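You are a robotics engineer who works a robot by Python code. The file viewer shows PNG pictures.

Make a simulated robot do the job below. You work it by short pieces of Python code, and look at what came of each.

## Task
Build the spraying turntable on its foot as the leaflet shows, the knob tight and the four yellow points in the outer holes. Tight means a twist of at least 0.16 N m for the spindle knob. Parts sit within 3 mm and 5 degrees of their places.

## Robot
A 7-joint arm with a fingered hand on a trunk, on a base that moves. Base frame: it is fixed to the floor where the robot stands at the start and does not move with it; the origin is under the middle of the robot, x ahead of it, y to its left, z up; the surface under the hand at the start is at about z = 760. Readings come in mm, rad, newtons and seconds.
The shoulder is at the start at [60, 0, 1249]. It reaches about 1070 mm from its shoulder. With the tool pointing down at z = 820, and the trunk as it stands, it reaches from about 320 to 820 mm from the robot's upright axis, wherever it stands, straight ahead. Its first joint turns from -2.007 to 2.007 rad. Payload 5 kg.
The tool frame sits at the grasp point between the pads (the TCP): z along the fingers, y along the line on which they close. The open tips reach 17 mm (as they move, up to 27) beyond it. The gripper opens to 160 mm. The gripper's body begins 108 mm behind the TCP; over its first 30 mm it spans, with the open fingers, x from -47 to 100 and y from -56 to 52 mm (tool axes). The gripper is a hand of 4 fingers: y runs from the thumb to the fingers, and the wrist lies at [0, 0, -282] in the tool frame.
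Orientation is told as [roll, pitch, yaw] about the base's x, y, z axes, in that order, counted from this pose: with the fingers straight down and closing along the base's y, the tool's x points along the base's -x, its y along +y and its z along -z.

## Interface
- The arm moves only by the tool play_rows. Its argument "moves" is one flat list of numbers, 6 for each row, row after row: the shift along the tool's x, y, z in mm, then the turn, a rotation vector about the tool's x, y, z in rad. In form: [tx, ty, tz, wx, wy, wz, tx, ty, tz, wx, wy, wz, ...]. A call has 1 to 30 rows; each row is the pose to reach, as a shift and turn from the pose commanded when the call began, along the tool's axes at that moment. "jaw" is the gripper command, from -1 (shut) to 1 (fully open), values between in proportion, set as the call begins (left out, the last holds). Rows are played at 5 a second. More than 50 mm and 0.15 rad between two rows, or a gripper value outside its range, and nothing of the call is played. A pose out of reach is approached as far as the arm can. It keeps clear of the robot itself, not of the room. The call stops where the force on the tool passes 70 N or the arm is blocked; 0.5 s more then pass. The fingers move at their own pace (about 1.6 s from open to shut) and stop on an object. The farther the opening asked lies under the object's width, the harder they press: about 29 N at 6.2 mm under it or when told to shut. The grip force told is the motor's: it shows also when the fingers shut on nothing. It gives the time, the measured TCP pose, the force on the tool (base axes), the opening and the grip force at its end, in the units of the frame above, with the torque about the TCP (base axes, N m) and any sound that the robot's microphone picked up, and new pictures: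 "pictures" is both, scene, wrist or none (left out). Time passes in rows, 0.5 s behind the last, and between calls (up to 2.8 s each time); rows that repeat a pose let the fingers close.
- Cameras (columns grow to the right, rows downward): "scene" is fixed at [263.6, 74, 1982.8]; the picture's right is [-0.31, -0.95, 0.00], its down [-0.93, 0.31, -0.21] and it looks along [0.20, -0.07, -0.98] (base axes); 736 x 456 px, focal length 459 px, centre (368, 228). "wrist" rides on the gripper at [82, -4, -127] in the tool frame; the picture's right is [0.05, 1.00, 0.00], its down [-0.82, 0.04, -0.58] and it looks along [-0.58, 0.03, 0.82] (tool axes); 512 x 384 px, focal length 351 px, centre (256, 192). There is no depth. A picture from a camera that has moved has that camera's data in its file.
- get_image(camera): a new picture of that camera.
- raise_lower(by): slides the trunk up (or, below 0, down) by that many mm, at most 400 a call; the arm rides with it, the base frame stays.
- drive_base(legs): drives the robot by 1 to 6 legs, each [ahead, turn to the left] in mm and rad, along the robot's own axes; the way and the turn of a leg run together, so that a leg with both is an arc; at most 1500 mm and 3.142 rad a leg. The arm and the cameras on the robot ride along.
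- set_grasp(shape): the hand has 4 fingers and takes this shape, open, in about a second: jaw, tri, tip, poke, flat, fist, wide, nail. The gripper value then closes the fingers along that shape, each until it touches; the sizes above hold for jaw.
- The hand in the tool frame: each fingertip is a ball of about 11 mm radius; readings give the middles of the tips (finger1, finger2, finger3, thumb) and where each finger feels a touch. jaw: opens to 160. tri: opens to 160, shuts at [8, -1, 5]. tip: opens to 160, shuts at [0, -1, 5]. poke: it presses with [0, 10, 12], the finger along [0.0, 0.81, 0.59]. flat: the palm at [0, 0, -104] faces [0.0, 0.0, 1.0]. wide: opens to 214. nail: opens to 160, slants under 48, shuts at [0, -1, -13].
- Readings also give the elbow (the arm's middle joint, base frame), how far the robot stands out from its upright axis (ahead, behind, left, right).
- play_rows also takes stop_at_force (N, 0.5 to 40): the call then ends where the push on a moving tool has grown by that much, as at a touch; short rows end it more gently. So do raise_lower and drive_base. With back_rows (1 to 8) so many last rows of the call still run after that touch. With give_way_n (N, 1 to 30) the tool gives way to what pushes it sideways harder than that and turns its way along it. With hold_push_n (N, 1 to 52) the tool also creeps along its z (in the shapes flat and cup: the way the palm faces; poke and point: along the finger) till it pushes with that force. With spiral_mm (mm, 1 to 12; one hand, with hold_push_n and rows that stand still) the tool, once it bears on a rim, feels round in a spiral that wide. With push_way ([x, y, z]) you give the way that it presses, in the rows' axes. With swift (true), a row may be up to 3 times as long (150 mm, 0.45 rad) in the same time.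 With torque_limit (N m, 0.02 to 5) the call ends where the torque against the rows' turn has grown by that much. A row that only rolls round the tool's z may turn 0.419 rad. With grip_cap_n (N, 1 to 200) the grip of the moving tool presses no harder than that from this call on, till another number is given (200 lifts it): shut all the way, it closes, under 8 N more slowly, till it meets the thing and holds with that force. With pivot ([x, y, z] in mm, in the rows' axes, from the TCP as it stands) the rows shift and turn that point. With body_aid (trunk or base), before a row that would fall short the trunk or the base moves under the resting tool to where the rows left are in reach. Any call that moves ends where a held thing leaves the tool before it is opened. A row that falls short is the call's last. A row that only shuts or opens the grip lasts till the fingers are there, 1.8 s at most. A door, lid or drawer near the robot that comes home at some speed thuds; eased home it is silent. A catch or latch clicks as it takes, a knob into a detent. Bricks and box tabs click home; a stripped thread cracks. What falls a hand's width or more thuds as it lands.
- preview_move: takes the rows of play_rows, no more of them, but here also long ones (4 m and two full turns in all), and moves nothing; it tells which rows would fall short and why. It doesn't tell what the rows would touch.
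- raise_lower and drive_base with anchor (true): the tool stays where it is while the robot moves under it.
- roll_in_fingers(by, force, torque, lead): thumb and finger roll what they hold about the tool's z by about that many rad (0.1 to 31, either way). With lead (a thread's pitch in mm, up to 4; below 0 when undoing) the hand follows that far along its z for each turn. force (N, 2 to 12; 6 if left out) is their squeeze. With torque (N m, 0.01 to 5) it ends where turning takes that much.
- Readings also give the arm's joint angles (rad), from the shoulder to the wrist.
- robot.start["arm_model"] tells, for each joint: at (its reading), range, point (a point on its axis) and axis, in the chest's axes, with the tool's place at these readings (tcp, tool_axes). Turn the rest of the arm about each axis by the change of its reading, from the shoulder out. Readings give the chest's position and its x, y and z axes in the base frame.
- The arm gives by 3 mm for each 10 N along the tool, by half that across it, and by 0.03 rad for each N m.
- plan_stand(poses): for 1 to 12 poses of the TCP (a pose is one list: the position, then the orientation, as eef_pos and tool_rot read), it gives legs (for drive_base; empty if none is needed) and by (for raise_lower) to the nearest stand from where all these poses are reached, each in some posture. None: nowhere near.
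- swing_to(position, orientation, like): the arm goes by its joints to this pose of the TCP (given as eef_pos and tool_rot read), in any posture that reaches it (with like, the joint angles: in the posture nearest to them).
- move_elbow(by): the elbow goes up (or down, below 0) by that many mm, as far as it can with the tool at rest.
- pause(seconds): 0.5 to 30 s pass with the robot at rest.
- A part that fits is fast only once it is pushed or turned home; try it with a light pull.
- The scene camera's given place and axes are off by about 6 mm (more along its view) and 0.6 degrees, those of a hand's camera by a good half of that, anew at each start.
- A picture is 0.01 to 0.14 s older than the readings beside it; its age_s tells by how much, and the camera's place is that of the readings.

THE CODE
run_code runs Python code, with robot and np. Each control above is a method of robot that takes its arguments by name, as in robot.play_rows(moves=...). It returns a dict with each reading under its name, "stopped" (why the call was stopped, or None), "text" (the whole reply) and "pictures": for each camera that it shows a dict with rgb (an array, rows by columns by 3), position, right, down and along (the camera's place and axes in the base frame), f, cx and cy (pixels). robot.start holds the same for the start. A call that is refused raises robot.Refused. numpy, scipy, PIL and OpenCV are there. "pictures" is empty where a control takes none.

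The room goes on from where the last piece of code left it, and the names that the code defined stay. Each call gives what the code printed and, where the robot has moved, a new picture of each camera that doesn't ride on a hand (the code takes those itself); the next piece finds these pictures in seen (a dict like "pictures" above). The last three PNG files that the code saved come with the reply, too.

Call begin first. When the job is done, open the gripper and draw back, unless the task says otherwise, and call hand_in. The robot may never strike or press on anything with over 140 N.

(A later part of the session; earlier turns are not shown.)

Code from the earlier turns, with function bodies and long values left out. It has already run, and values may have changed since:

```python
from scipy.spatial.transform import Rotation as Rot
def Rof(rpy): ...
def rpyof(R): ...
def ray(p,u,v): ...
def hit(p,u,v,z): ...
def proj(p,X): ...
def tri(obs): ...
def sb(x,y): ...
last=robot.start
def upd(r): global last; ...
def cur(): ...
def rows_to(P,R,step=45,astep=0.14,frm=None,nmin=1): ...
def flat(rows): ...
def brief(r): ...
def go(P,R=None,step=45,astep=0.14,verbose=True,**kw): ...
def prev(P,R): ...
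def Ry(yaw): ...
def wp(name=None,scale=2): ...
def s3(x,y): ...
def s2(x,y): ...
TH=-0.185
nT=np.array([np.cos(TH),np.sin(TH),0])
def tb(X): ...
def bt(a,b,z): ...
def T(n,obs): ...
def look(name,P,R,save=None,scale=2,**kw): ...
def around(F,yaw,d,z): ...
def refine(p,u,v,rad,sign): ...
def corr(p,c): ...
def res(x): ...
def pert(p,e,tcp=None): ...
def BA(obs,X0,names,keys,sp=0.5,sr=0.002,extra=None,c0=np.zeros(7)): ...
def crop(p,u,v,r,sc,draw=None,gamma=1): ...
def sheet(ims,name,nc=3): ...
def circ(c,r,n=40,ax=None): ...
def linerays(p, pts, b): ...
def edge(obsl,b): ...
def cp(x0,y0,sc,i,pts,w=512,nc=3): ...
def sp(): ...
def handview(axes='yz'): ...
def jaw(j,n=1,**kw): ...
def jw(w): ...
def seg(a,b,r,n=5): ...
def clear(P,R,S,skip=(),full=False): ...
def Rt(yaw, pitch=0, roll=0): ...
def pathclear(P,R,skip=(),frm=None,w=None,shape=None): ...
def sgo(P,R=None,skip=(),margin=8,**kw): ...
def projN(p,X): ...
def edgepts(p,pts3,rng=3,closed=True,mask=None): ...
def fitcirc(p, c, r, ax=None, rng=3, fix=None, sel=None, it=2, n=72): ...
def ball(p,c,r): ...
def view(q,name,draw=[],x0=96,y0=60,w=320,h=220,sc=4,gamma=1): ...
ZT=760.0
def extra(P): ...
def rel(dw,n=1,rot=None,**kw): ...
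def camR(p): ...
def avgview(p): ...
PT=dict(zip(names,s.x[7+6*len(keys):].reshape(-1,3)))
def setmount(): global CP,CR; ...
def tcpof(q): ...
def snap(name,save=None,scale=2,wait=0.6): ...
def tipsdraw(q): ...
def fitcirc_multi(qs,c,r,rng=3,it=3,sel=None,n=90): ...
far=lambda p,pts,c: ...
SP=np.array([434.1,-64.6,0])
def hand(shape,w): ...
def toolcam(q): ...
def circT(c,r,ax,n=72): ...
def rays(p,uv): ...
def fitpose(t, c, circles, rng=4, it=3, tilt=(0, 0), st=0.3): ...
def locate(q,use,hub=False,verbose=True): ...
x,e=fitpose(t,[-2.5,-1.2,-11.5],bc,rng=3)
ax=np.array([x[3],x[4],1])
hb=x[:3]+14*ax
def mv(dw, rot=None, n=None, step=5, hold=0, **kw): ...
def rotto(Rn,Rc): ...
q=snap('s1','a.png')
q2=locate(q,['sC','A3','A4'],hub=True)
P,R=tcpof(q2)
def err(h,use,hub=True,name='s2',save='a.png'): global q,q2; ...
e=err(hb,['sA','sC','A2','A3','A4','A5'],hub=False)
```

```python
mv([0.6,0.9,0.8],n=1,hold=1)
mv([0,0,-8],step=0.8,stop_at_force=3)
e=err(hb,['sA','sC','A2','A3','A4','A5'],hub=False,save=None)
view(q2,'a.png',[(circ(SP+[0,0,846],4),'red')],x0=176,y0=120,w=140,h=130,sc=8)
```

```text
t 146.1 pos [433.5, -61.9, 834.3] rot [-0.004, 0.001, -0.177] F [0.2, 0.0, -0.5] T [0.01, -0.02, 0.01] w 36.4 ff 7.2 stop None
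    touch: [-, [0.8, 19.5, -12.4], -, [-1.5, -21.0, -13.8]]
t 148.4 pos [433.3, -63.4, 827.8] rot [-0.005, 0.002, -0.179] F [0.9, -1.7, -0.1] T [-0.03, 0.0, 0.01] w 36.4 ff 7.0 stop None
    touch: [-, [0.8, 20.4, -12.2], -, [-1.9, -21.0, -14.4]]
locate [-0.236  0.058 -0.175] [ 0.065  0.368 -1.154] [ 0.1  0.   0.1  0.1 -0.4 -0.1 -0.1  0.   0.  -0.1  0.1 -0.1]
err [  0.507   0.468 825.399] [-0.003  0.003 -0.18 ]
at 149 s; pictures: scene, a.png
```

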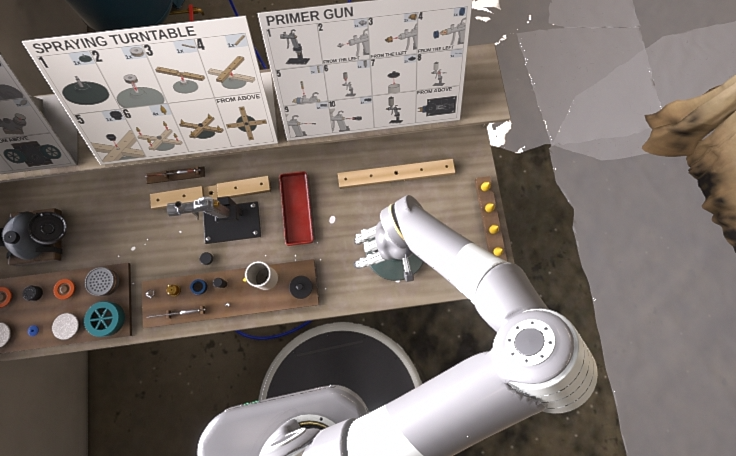

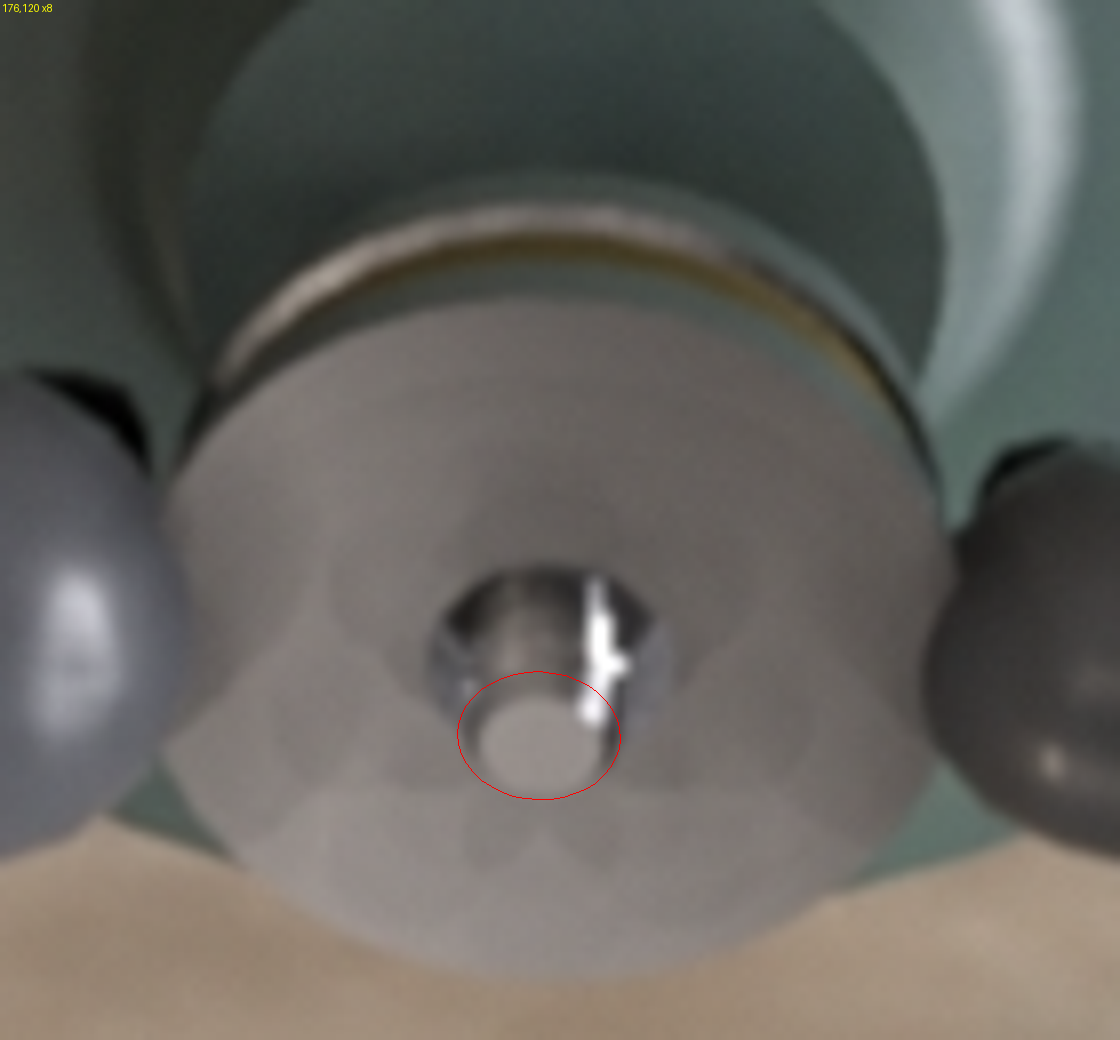

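```python
mv([-0.2,-0.3,-29],step=1.5,stop_at_force=4)
e=err(hb,['sA','sC','A3','A4'],hub=False,save=None)
view(q2,'a.png',[(circ(SP+[0,0,846],4),'red'),(circ(SP+[0,0,813.6],21),'red')],x0=176,y0=120,w=140,h=160,sc=6)
```

```text
t 153.7 pos [434.5, -63.2, 799.9] rot [-0.004, 0.002, -0.179] F [0.1, 0.0, -0.4] T [0.02, 0.0, -0.01] w 34.9 ff 7.1 stop stopped in row 20: the force on the tool changed by as much as was asked; the commanded pose now lies on the row's line, as far along as the tool got
    touch: [-, [1.2, 20.1, -10.4], -, [-2.2, -20.8, -14.5]]
locate [-0.711  0.531  0.225] [ 0.33  -0.146 -0.434] [ 0.2  0.   0.  -0.  -0.4 -0.2 -0.   0.2]
err [  0.919   0.447 798.98 ] [-0.003  0.002 -0.18 ]
at 154 s; pictures: scene, a.png
```

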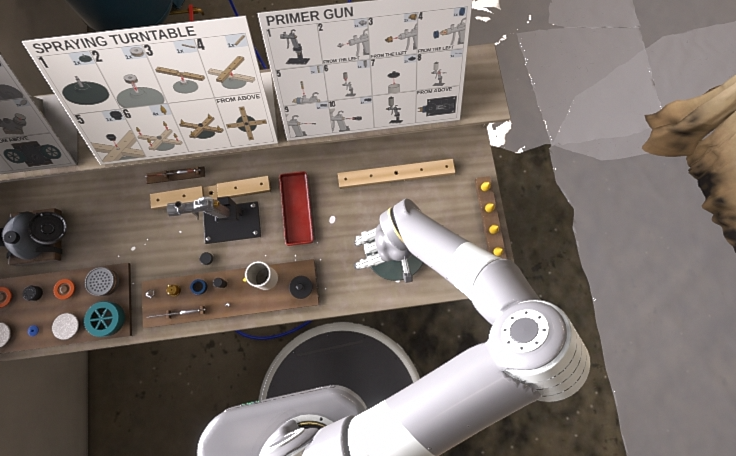

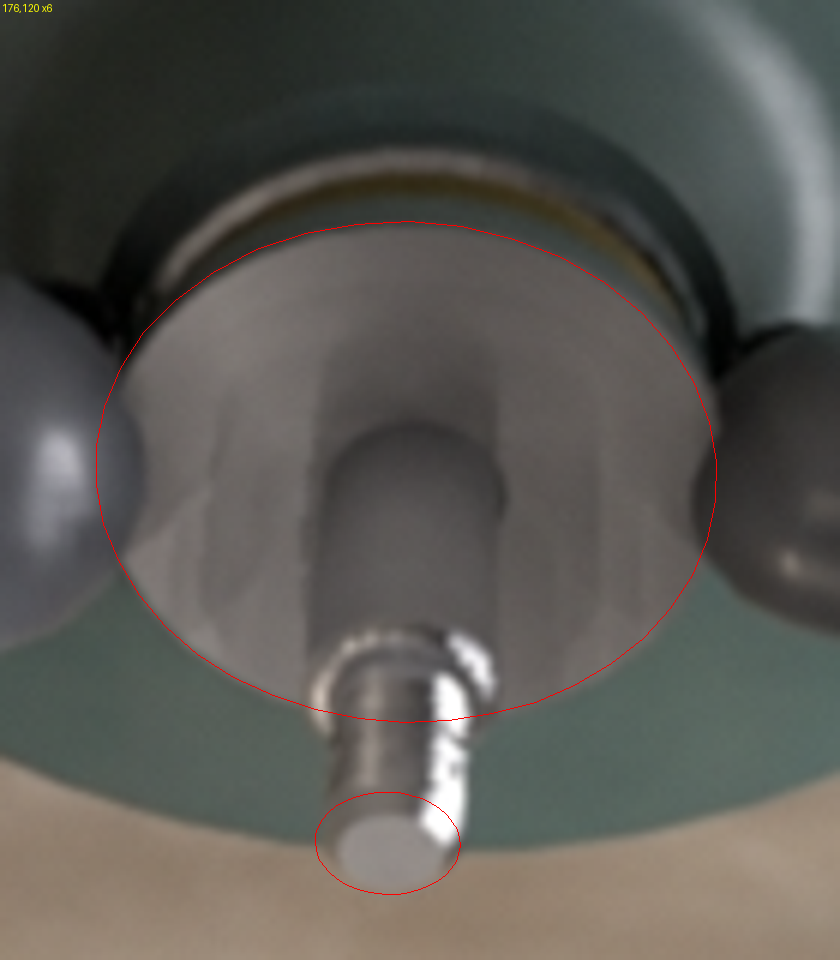

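```python
jaw(jw(54),n=4)
mv([0,0,70],step=10)
go(SP+[-10,0,900],Rt(0))
q=snap('s3');q2=locate(q,['sC','A3','A4','A5'],hub=False)
print(fitcirc(q2,SP+[0,0,813.6],21))
view(q2,'a.png',[(circ(SP+[0,0,813.6],21),'red')],x0=176,y0=40,w=160,h=140,sc=6)
upd(robot.set_grasp(shape='jaw'));jaw(jw(52),n=2,grip_cap_n=200)
dB=(PT['B5']-PT['B1']);dB[2]=0;dB/=np.linalg.norm(dB);cB=(PT['B5']+PT['B1'])/2;yB=np.arctan2(-dB[0],dB[1])-TH;print(tb(cB),yB)
def grasp_pose(c,yaw,roll,w,h=0.5):
    # c: point on the bar's centre line; lowest part of the hand h above the bench
    R=Rt(yaw,0,roll)
    low=[(0,-w/2-18,18.5,0),(0,w/2+10,6,10.8),(0,-w/2-13,4,12.5)]
    dz=min((R@np.array(l[:3]))[2]-l[3] for l in low)
    P=np.array([c[0],c[1],ZT+h-dz]);m=R@np.array([0,-0.7,5]);P[:2]-=m[:2]
    return P,R
for roll in (0,0.15,0.18,0.2,-0.18):
    P,R=grasp_pose(cB+dB*110,yB-np.pi/2,roll,52)
    print(roll,tb(P),tb(R[:,2]),clear(P,R,hand('jaw',52),skip=('barB',),full=True),(P+R@[0,30.5,6])[2]-ZT,(P+R@[0,-32,4])[2]-ZT)
```

```text
jaw -0.325 w 53.9 ff 0.0 [[30.3, 125.4, -15.3], [0.2, 36.9, -7.3], [-30.1, 123.0, -12.9], [0.4, -39.4, -10.0]] None
t 158.0 pos [432.7, -61.3, 870.3] rot [-0.004, 0.002, -0.179] F [-0.9, 0.0, -0.7] T [0.0, 0.0, -0.01] w 54.0 ff 0.1 stop None
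t 158.6 pos [423.6, -67.5, 898.7] rot [-0.006, 0.001, -0.19] F [0.2, -0.2, -0.3] T [0.02, 0.05, -0.01] w 54.0 ff 0.1 stop None
locate [-0.181  0.634 -0.249] [ 0.151  0.31  -0.297] [ 0.1  0.  -0.   0.  -0.1 -0.1  0.  -0.1]
(array([432.386, -63.641, 813.6  ]), np.float64(22.165204587832733), np.float64(0.38914790102207597), np.int64(64))
jaw -0.35 w 50.9 ff 0.1 [[30.0, 35.6, 6.4], [-0.5, 36.0, 6.5], [-30.3, 36.7, 7.8], [0.1, -38.1, 4.3]] None
[658.525 494.17  779.56 ] 0.0385102556725124
0 [654.989 604.116 779.   ] [ 0.  0. -1.] ({'shelf': -20.0, 'needle': -6.1, 'leaflet': 3.9, 'gunbody': 35.3, 'guntop': 54.3}, 2.0) 13.0 15.0
0.15 [655.728 604.144 782.612] [-0.149 -0.006 -0.989] ({'shelf': -21.9, 'leaflet': -17.2, 'needle': -9.7, 'gunbody': 51.8, 'guntop': 68.0}, 0.3) 12.121909728604805 23.43933516407685
0.18 [655.872 604.15  783.648] [-0.179 -0.007 -0.984] ({'shelf': -25.8, 'leaflet': -21.4, 'needle': -10.3, 'gunbody': 55.6, 'plate': 70.8}, 0.3) 12.28466265384202 25.44169837853235
0.2 [655.968 604.154 784.332] [-0.199 -0.008 -0.98 ] ({'shelf': -27.0, 'leaflet': -24.3, 'needle': -10.7, 'gunbody': 58.3, 'plate': 71.0}, 0.3) 12.392681319372855 26.769647649746616
-0.18 [654.083 604.081 786.578] [ 0.179  0.007 -0.984] ({'needle': 2.2, 'shelf': 4.3, 'gunbody': 22.7, 'leaflet': 32.8, 'trigger': 43.6}, 2.7) 26.135749380075367 16.91408842653766
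at 163 s; pictures: scene, a.png
```

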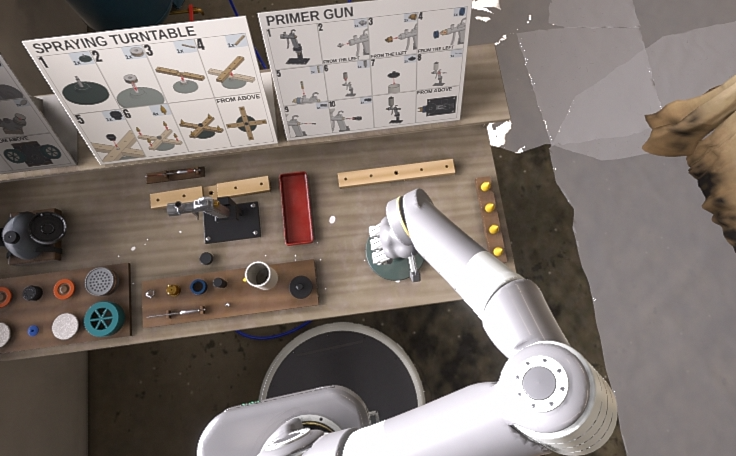

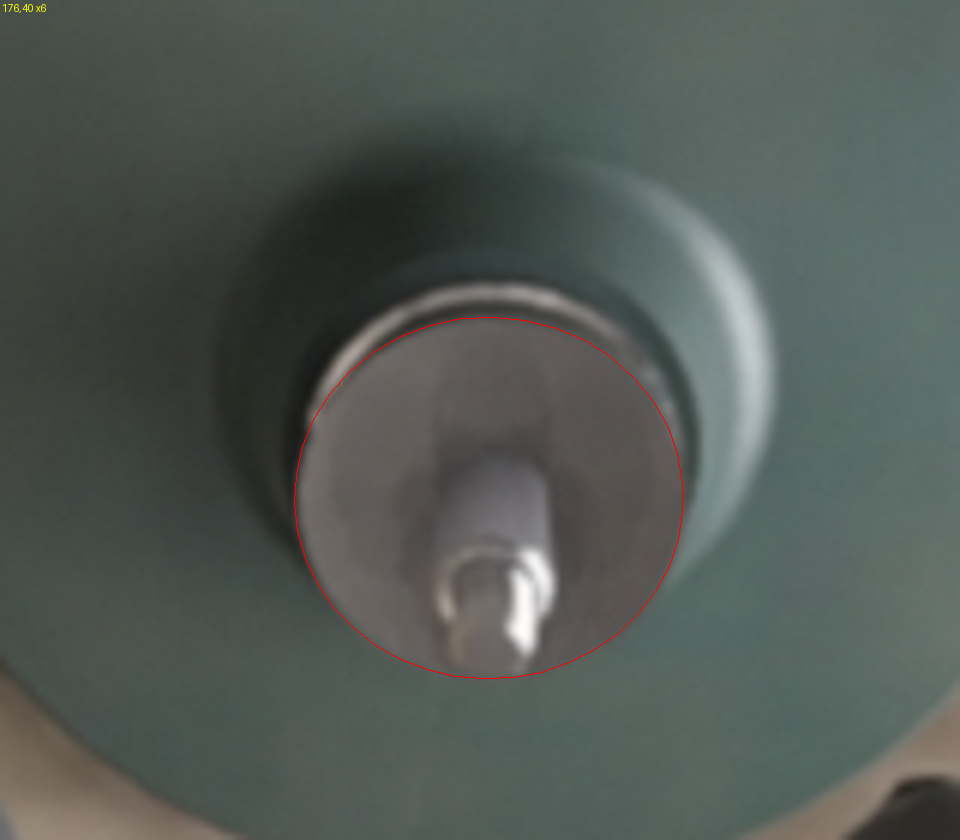

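```python
PgB,RgB=grasp_pose(cB+dB*115,yB-np.pi/2,-0.19,52)
W=[(bt(450,100,1090),Rt(-0.5)),(bt(560,640,1090),RgB),(bt(600,620,850),RgB),(PgB+[0,0,32]-nT*8,RgB)]
f=cur()
for P,R in W:
    print(pathclear(P,R,frm=f));f=(P,R)
print(pathclear(PgB,RgB,frm=f,skip=('barB',)))
for P,R in W[:3]: sgo(P,R)
q=snap('c0','a.png');print(last['text'])
```

```text
(np.float64(181.72376243006244), np.float64(0.3103448275862069), ({'leaflet': 181.7, 'cup': 204.1, 'shelf': 206.6, 'tray': 213.3, 'board1': 214.6}, 180.8))
(np.float64(57.09003353111683), np.float64(0.5862068965517241), ({'guntop': 57.1, 'gunbody': 95.0, 'post': 126.8, 'trigger': 129.8, 'cup': 138.3}, 308.7))
(np.float64(33.27994122138933), np.float64(0.9655172413793103), ({'shelf': 33.3, 'gunbody': 34.8, 'leaflet': 53.2, 'guntop': 57.9, 'trigger': 63.3}, 74.1))
(np.float64(13.277804959471709), np.float64(1.0), ({'shelf': 13.3, 'leaflet': 13.9, 'barB': 21.6, 'gunbody': 22.6, 'needle': 27.8}, 34.8))
(np.float64(3.432469528099576), np.float64(1.0), ({'needle': 3.4, 'shelf': 5.7, 'gunbody': 26.9, 'leaflet': 34.5, 'trigger': 48.0}, 2.8))
t 164.4 pos [458.8, 17.9, 1091.1] rot [0.005, 0.0, -0.681] F [0.3, -0.3, 0.2] T [-0.01, -0.02, 0.05] w 51.3 ff 0.0 stop None
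t 167.5 pos [669.1, 523.9, 1088.0] rot [0.188, -0.004, -1.722] F [-0.3, 0.1, -0.6] T [0.03, -0.02, -0.01] w 51.3 ff 0.1 stop None
t 169.3 pos [705.7, 499.7, 852.4] rot [0.192, 0.0, -1.714] F [0.5, 0.1, 0.6] T [0.01, 0.04, 0.0] w 51.4 ff 0.2 stop None
time_s: 169.9
eef_pos: [705.3, 498.8, 852.2]
tool_rot: [0.192, 0.0, -1.714]
contact_force: [0.3, 0.2, -0.4]
mean force: [0.18, 0.31, -0.29]
torque: [0.01, 0.0, -0.01]
grip_width: 51.4
finger_force: 0.0
shape: jaw
fingertips: [[30.0, 35.6, 6.4], [-0.5, 36.0, 6.5], [-30.3, 36.7, 7.8], [0.0, -38.8, 3.5]]
joint angles: [-0.101, 1.189, 0.712, 1.433, -1.408, 0.939, 1.066]
elbow: [454.4, 258.0, 1363.0]
trunk travel left (down, up): [-856.0, 134.0]
robot x, y, heading: [29.2, 240.0, -0.1]
stands out: [720.0, 302.0, 438.0, 345.0]
chest position: [27.5, 238.1, 1247.4]
chest axes: [[0.9947, -0.103, -0.0001], [0.103, 0.9947, -0.0002], [0.0001, 0.0002, 1.0]]
at 170 s; pictures: scene, a.png
```

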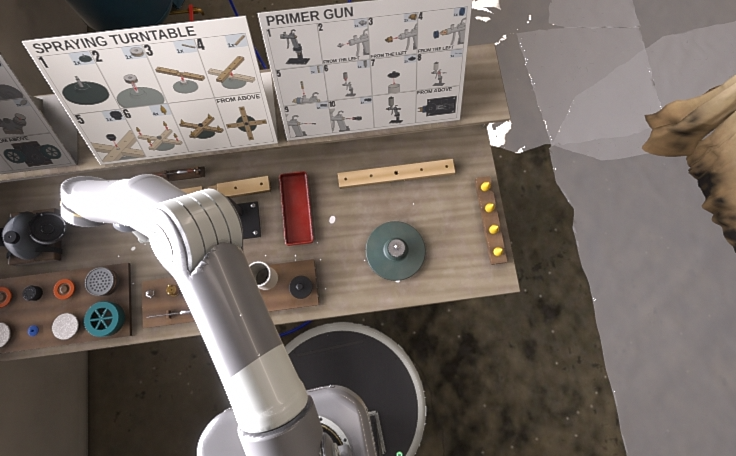

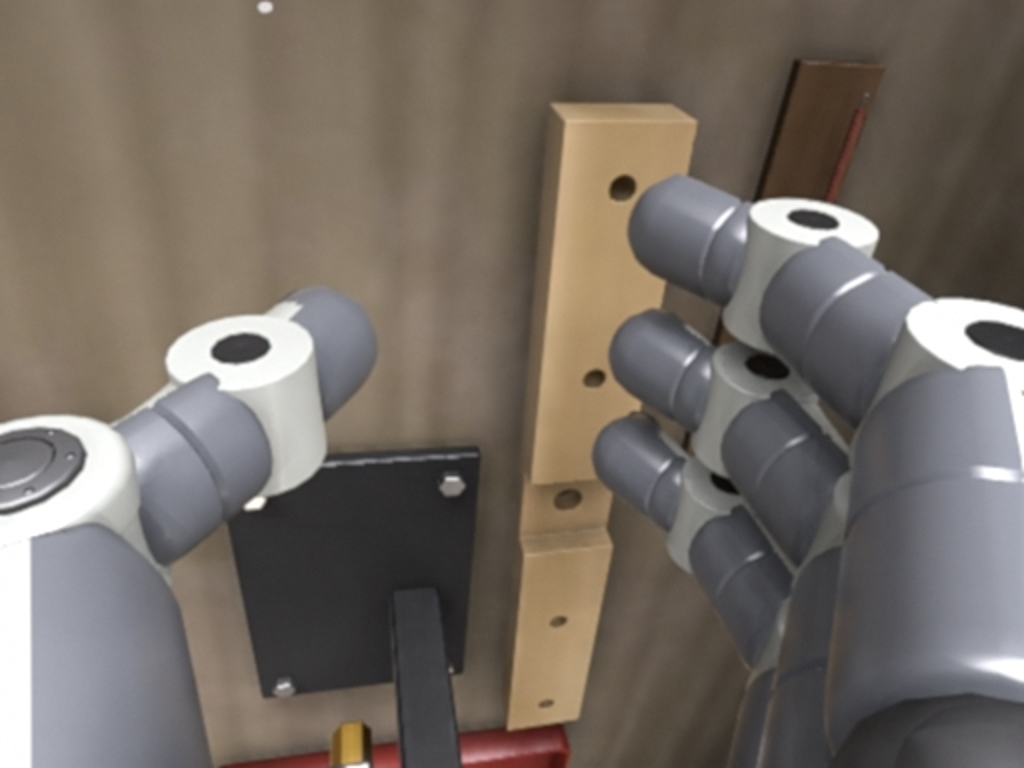

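```python
ZB=779.7
for n,pt in {'B5':(622,187),'B4':(594,378),'B2':(558,621),'B1':(546,703)}.items(): 
    X=hit(q,*refine(q,*s2(*pt),8 if n in('B5','B4') else 5,-1),ZB);print(n,tb(X),tb(PT[n]) if n in PT else '')
for n,pt,z in [('endnear',(565,122),ZB),('endfar',(696,121),ZB),('platecorner',(480,449),760),('plate far',(464,670),765),('post base',(436,590),765),('rest',(795,60),760),('notch',(532,485),ZB),('notch2',(523,551),ZB)]: print(n,tb(hit(q,*s2(*pt),z)))
go(PgB+[0,0,32]-nT*6,RgB,step=12,stop_at_force=5)
q=snap('c1','a.png');P,R=tcpof(q);print(tb(P),tb(PgB))
X=hit(q,*refine(q,*proj(q,PT['B5']),10,-1),ZB);print(tb(X))
```

```text
B5 [651.872 634.721 779.7  ] [653.143 633.852 779.58 ]
B4 [654.697 564.783 779.7  ] [655.899 563.941 779.58 ]
B2 [660.133 424.821 779.7  ] 
B1 [662.59  354.719 779.7  ] [663.907 354.488 779.541]
endnear [631.278 653.052 779.7  ]
endfar [670.735 655.016 779.7  ]
platecorner [619.332 517.294 760.   ]
plate far [620.008 371.057 765.   ]
post base [603.299 437.406 765.   ]
rest [709.006 669.975 760.   ]
notch [637.289 514.093 779.7  ]
notch2 [637.614 475.968 779.7  ]
t 172.7 pos [749.5, 481.1, 818.8] rot [0.192, 0.0, -1.714] F [-0.5, 0.1, 0.2] T [0.0, 0.0, -0.02] w 51.4 ff 0.1 stop None
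[648.366 610.05  818.482] [653.84  609.075 786.977]
[652.343 634.974 779.7  ]
at 173 s; pictures: scene, a.png
```

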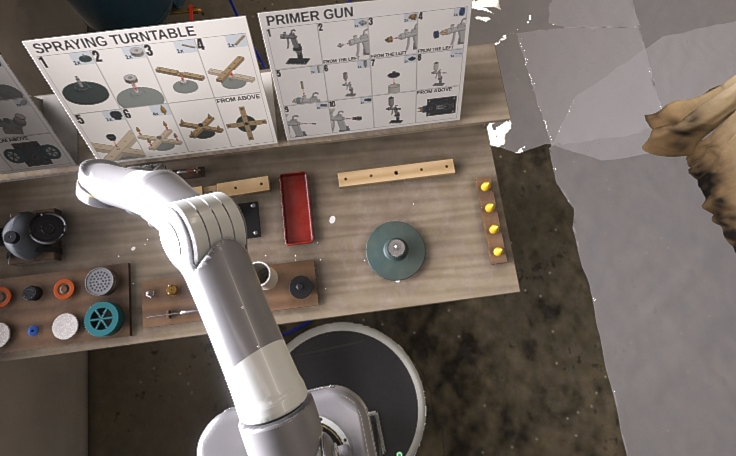

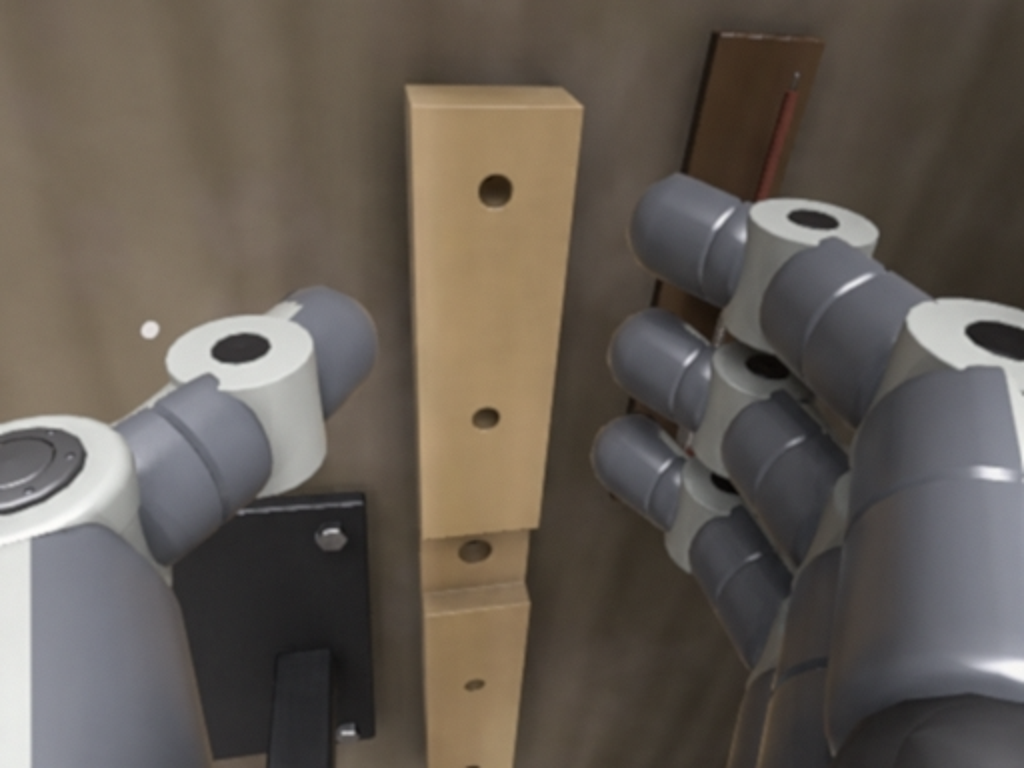

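```python
mv(bt(3.2,0,-14),step=4,stop_at_force=3)
mv(bt(0,0,-20),step=1.5,stop_at_force=2)
q=snap('c2','a.png');P,R=tcpof(q);print(tb(P));print(last['text'])
```

```text
t 174.5 pos [752.3, 481.0, 804.1] rot [0.192, 0.0, -1.714] F [-0.7, 0.8, -0.4] T [0.0, 0.0, 0.02] w 51.4 ff 0.2 stop None
t 177.7 pos [754.5, 480.5, 786.2] rot [0.192, 0.0, -1.714] F [0.2, 1.2, -0.2] T [0.02, -0.01, 0.02] w 51.4 ff 0.2 stop stopped in row 13: the force on the tool changed by as much as was asked; the commanded pose now lies on the row's line, as far along as the tool got
    touch: [-, -, -, [-0.6, -41.9, 18.7]]
[653.387 610.766 786.222]
time_s: 178.3
eef_pos: [754.5, 480.5, 786.2]
tool_rot: [0.192, 0.0, -1.714]
contact_force: [0.3, -0.3, 0.0]
mean force: [0.35, -0.07, -0.31]
torque: [0.04, 0.0, 0.02]
grip_width: 51.3
finger_force: 0.1
shape: jaw
fingertips: [[30.0, 35.6, 6.4], [-0.5, 36.0, 6.5], [-30.3, 36.7, 7.8], [-0.3, -37.7, 4.1]]
touch: [-, -, -, [-2.1, -42.8, 19.3]]
joint angles: [-0.119, 1.358, 0.682, 1.203, -1.393, 0.93, 0.925]
elbow: [471.8, 262.6, 1290.4]
trunk travel left (down, up): [-850.0, 140.0]
robot x, y, heading: [29.2, 240.0, -0.1]
stands out: [769.0, 302.0, 425.0, 345.0]
chest position: [27.7, 238.0, 1241.9]
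chest axes: [[0.9947, -0.103, -0.0001], [0.103, 0.9947, -0.0002], [0.0001, 0.0001, 1.0]]
at 178 s; pictures: scene, a.png
```

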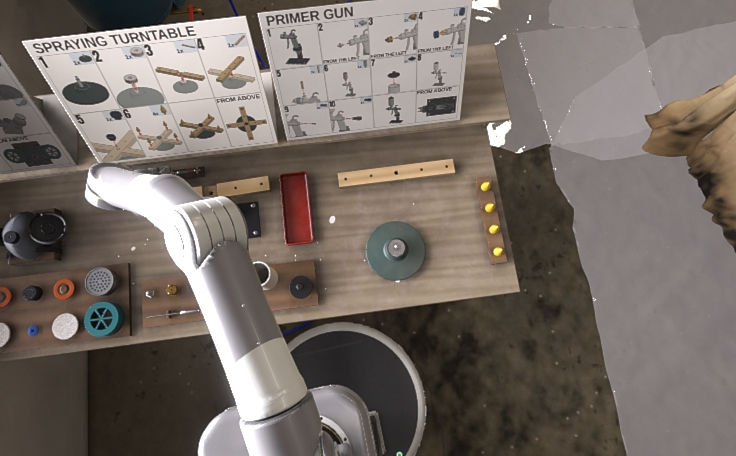

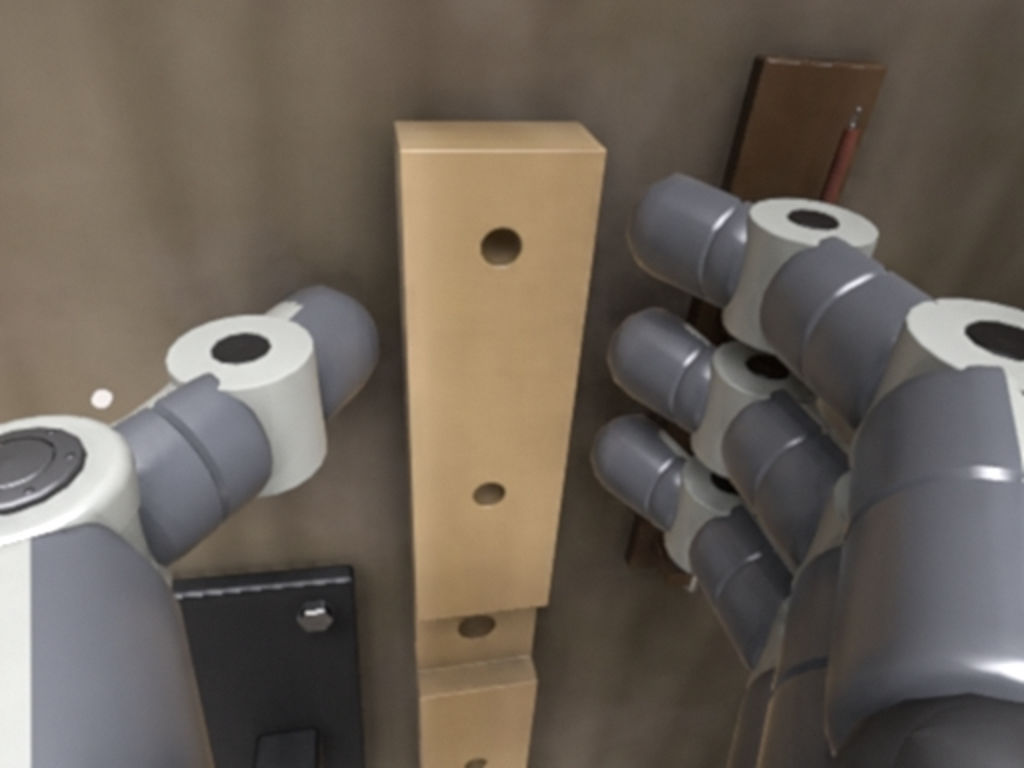

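```python
r=jaw(jw(35),n=6,grip_cap_n=6);print(r.get('touch'),r['contact_force'])
mv(dB*40-nT*4+[0,0,0.3],step=6)
q=snap('c3','a.png');P,R=tcpof(q);print(tb(P))
```

```text
jaw -0.562 w 34.7 ff 2.7 [[30.1, 27.4, 6.5], [-0.4, 28.0, 5.4], [-30.4, 26.8, 5.6], [0.1, -30.0, 3.8]] None
[[29.4, 20.0, 10.9], [-0.2, 20.2, 11.3], [-30.8, 20.5, 11.7], [0.2, -20.2, 6.1]] [-0.7, -0.5, 1.4]
t 182.7 pos [756.7, 520.0, 787.7] rot [0.194, 0.0, -1.714] F [-0.9, -1.2, 1.9] T [-0.03, -0.01, 0.03] w 33.4 ff 0.9 stop None
    touch: [-, [-0.2, 20.4, 12.4], [-30.0, 20.1, 11.7], [0.5, -18.0, 5.4]]
[648.61  649.879 787.523]
at 183 s; pictures: scene, a.png
```

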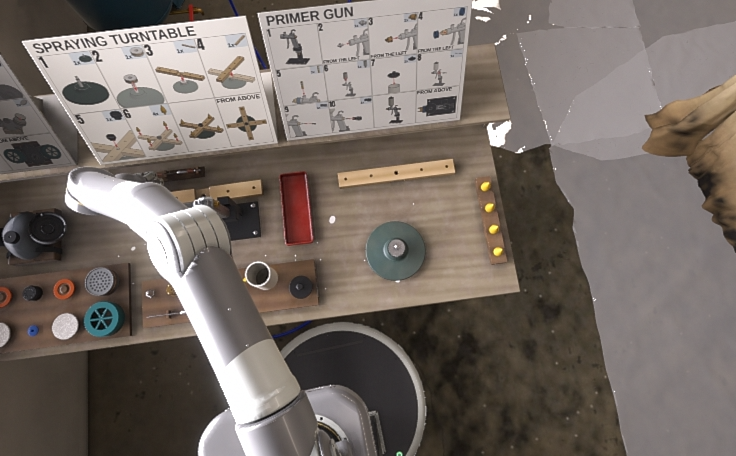

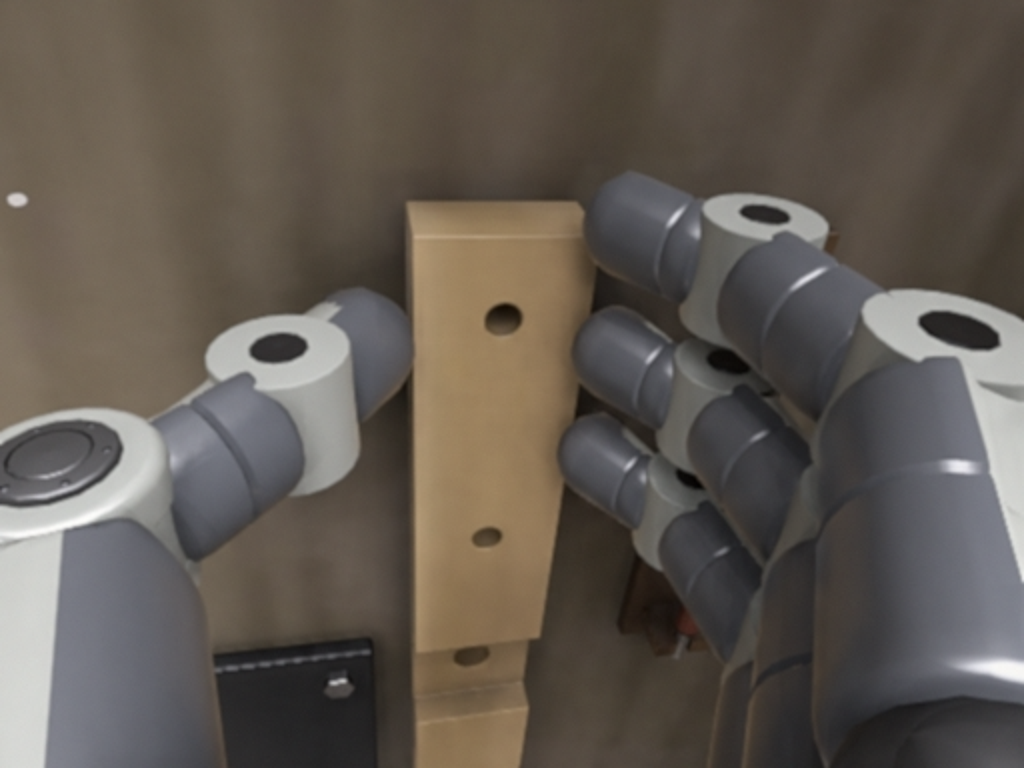

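```python
jaw(jw(48),n=2)
mv(-dB*28+[0,0,-1.0],step=7)
r=jaw(jw(24),n=6,grip_cap_n=9);print(r.get('touch'),r['contact_force'])
mv(dB*40-nT*3,step=5)
q=snap('c4','a.png');P,R=tcpof(q);print(tb(P))
```

```text
jaw -0.4 w 47.4 ff 0.0 [[30.1, 34.9, 6.6], [-0.2, 33.5, 6.9], [-29.8, 33.8, 6.2], [0.0, -36.1, 3.4]] None
t 186.0 pos [749.3, 492.9, 786.7] rot [0.192, 0.002, -1.714] F [0.5, -0.6, 0.7] T [-0.01, 0.0, -0.03] w 47.4 ff 0.1 stop None
jaw -0.7 w 33.5 ff 9.0 [[30.2, 26.6, 5.6], [0.9, 27.1, 6.9], [-29.7, 27.3, 5.9], [-0.7, -29.6, 3.7]] None
[[29.5, 19.9, 10.8], [0.2, 20.1, 11.7], [-30.0, 18.2, 10.4], [-0.3, -19.0, 5.8]] [-0.5, 0.4, 2.2]
t 190.4 pos [752.6, 532.5, 789.1] rot [0.195, 0.0, -1.716] F [-0.8, -2.6, 3.2] T [0.02, -0.13, -0.05] w 32.9 ff 5.2 stop None
    touch: [[30.6, 20.8, 12.0], [-0.2, 20.0, 12.3], [-30.1, 19.6, 12.2], [0.1, -18.5, 6.8]]
[642.633 661.57  788.406]
at 191 s; pictures: scene, a.png
```

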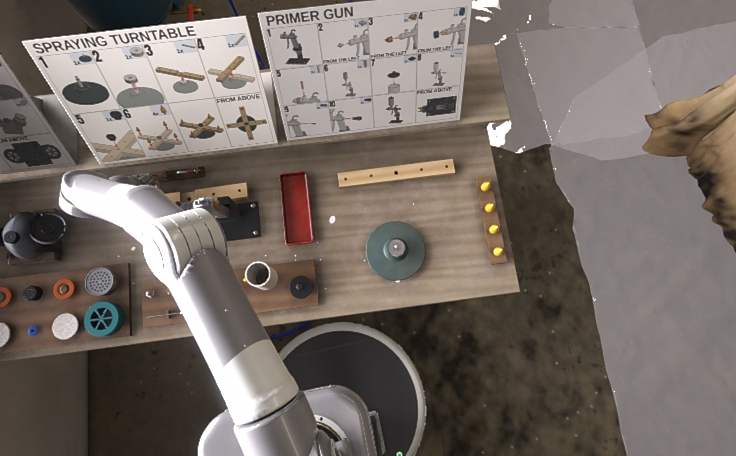

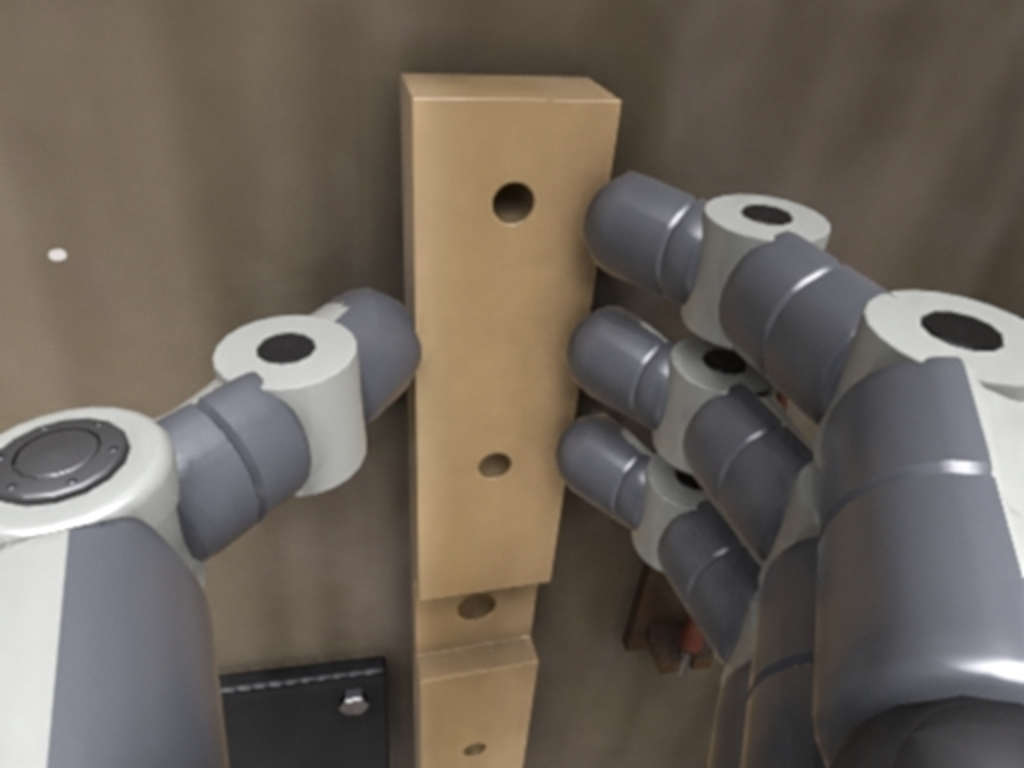

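```python
def barpose(q,pts,z=ZB,rad=(10,7)):
    X=[hit(q,*refine(q,*s2(*p_),r_,-1),z) for p_,r_ in zip(pts,rad)]
    d=X[0]-X[1];d/=np.linalg.norm(d);c=X[1]-d*70
    print('centre',tb(c),'yaw',np.arctan2(-d[0],d[1])-TH,np.linalg.norm(X[0]-X[1]));return c,d
c,d=barpose(q,[(512,202),(494,465)],rad=(13,10))
mv(d*60+[0,0,-1],step=6)
q=snap('c5','a.png');P,R=tcpof(q);print(tb(P))
```

```text
centre [648.129 554.959 779.7  ] yaw 0.026210235445785268 70.12152997378526
t 193.5 pos [764.0, 592.3, 788.3] rot [0.198, 0.001, -1.718] F [-1.6, -3.3, 6.0] T [-0.04, -0.15, -0.09] w 32.7 ff 4.6 stop None
    touch: [[29.9, 21.0, 12.4], [0.3, 20.3, 12.4], [-29.8, 20.3, 12.4], [-0.4, -18.1, 6.0]]
[641.921 722.57  787.79 ]
at 194 s; pictures: scene, a.png
```

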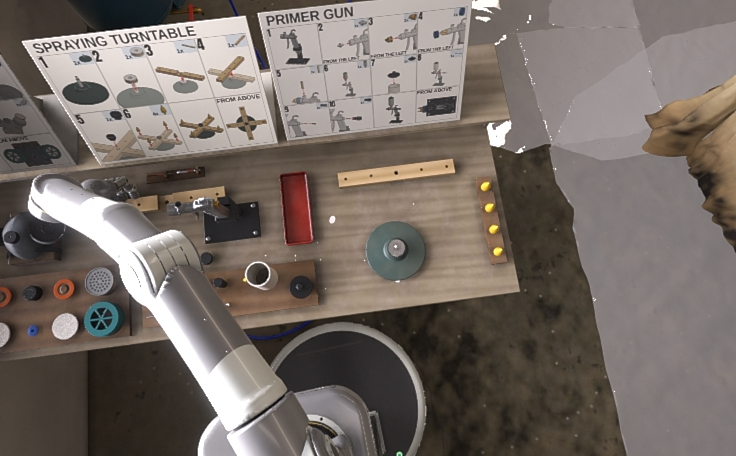

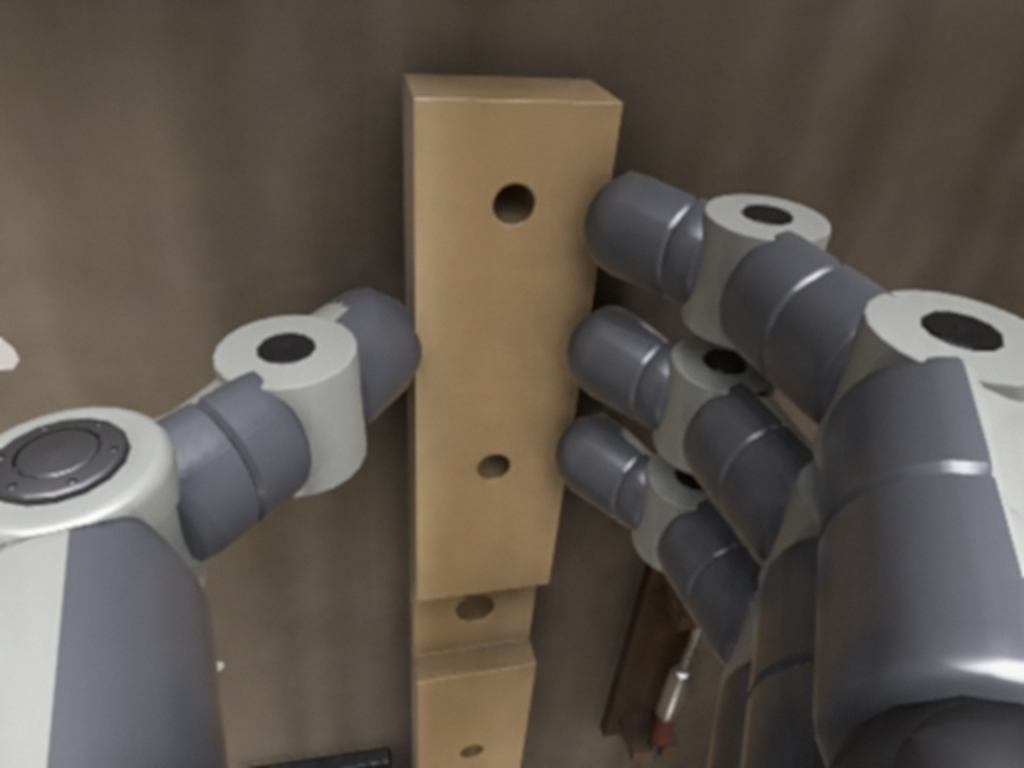

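```python
c,d=barpose(q,[(513,203),(493,466)],rad=(13,10))
piv=c-d*95
P,R=cur()
mv([0,0,0.8],rot=[0,0,0.2],n=10,pivot=[float(x) for x in R.T@(piv-P)])
jaw(jw(52),n=2,grip_cap_n=200)
mv([0,0,30],step=8)
q=snap('c6','a.png');P,R=tcpof(q);print(tb(P))
```

```text
centre [646.367 616.107 779.7  ] yaw 0.018050927449882154 69.89066871535645
t 196.5 pos [723.4, 595.9, 788.8] rot [0.199, 0.006, -1.515] F [1.5, 0.1, 4.1] T [-0.01, -0.12, 0.02] w 34.0 ff 4.7 stop None
    touch: [[30.6, 21.7, 13.3], [0.0, 21.0, 13.2], [-30.0, 19.5, 11.7], [0.0, -16.7, 5.6]]
jaw -0.35 w 51.6 ff 0.0 [[30.2, 37.2, 7.7], [0.3, 36.8, 7.0], [-29.9, 36.4, 5.8], [0.2, -38.3, 3.8]] None
t 199.4 pos [724.0, 594.7, 815.5] rot [0.19, 0.001, -1.514] F [0.4, -0.7, 0.4] T [-0.03, -0.04, 0.0] w 50.8 ff 0.1 stop None
[602.419 717.606 815.087]
at 200 s; pictures: scene, a.png
```

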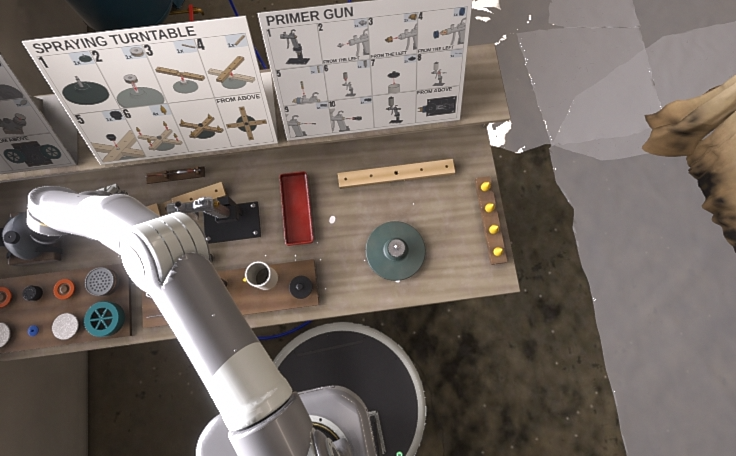

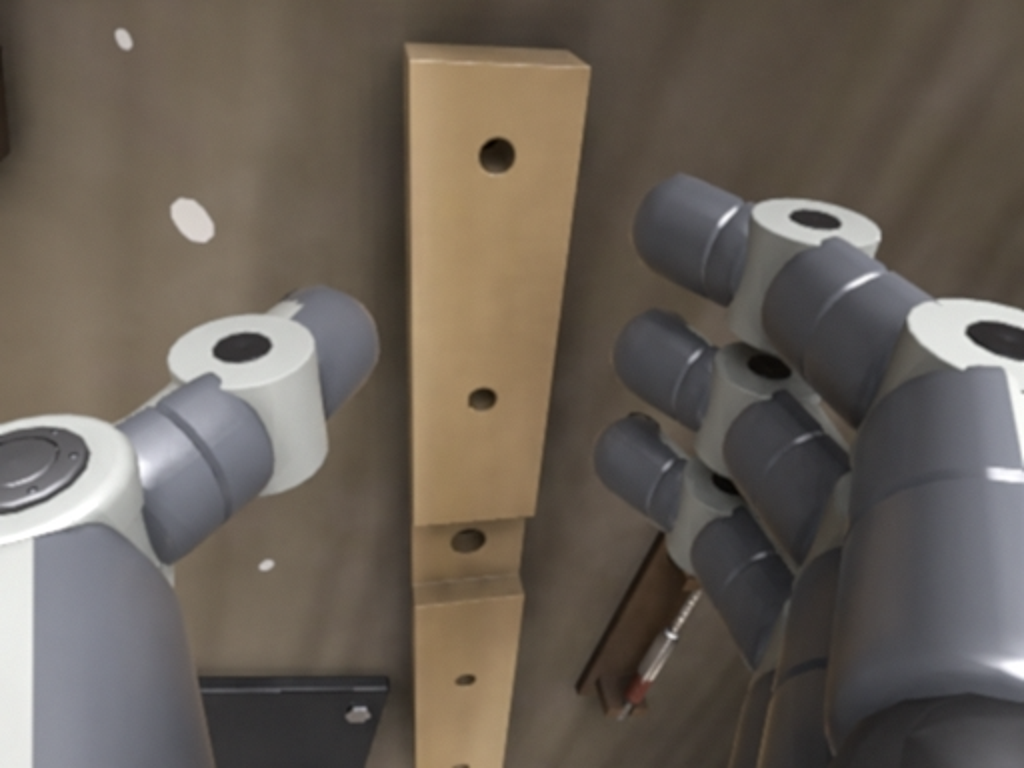

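```python
c,d=barpose(q,[(497,155),(482,398)],rad=(12,9))
yaw=np.arctan2(-d[0],d[1])-TH
P1,R1=grasp_pose(c+d*58,yaw-np.pi/2,0,52)
print(tb(P1),clear(P1,R1,hand('jaw',52),skip=('barB',),full=True))
sgo(P1+[0,0,32],R1,skip=('barB',),step=15,astep=0.07)
q=snap('c7','a.png');P,R=tcpof(q);print(tb(P),rpyof(R)-rpyof(R1))
X4=hit(q,*refine(q,*proj(q,c+d*70),10,-1),ZB);X5=hit(q,*refine(q,*proj(q,c+d*140),12,-1),ZB);X2=hit(q,*refine(q,*proj(q,c-d*70),6,-1),ZB)
print([R.T@(X-P) for X in (X5,X4,X2)])
```

```text
centre [628.955 615.677 779.7  ] yaw 0.21928821298609424 69.68248734683779
[617.021 672.44  779.   ] ({'shelf': 13.3, 'needle': 26.0, 'leaflet': 35.8, 'board2': 57.8, 'gunbody': 82.3}, 2.0)
t 201.3 pos [728.2, 549.3, 810.5] rot [-0.001, -0.003, -1.542] F [-0.1, 0.0, -0.2] T [-0.01, -0.01, 0.02] w 50.8 ff 0.0 stop None
[615.542 672.216 810.53 ] [ 0.001 -0.001 -0.005]
Traceback (most recent call last):
  File "code49", line 8, in <module>
    X4=hit(q,*refine(q,*proj(q,c+d*70),10,-1),ZB);X5=hit(q,*refine(q,*proj(q,c+d*140),12,-1),ZB);X2=hit(q,*refine(q,*proj(q,c-d*70),6,-1),ZB)
                                                            ~~~~~~^^^^^^^^^^^^^^^^^^^^^^^^^^
  File "code10", line 9, in refine
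    s=g[y0:y1,x0:x1]*sign; yy,xx=np.mgrid[y0:y1,x0:x1]
                                 ~~~~~~~~^^^^^^^^^^^^^
ValueError: negative dimensions are not allowed
at 202 s; pictures: scene, a.png
```

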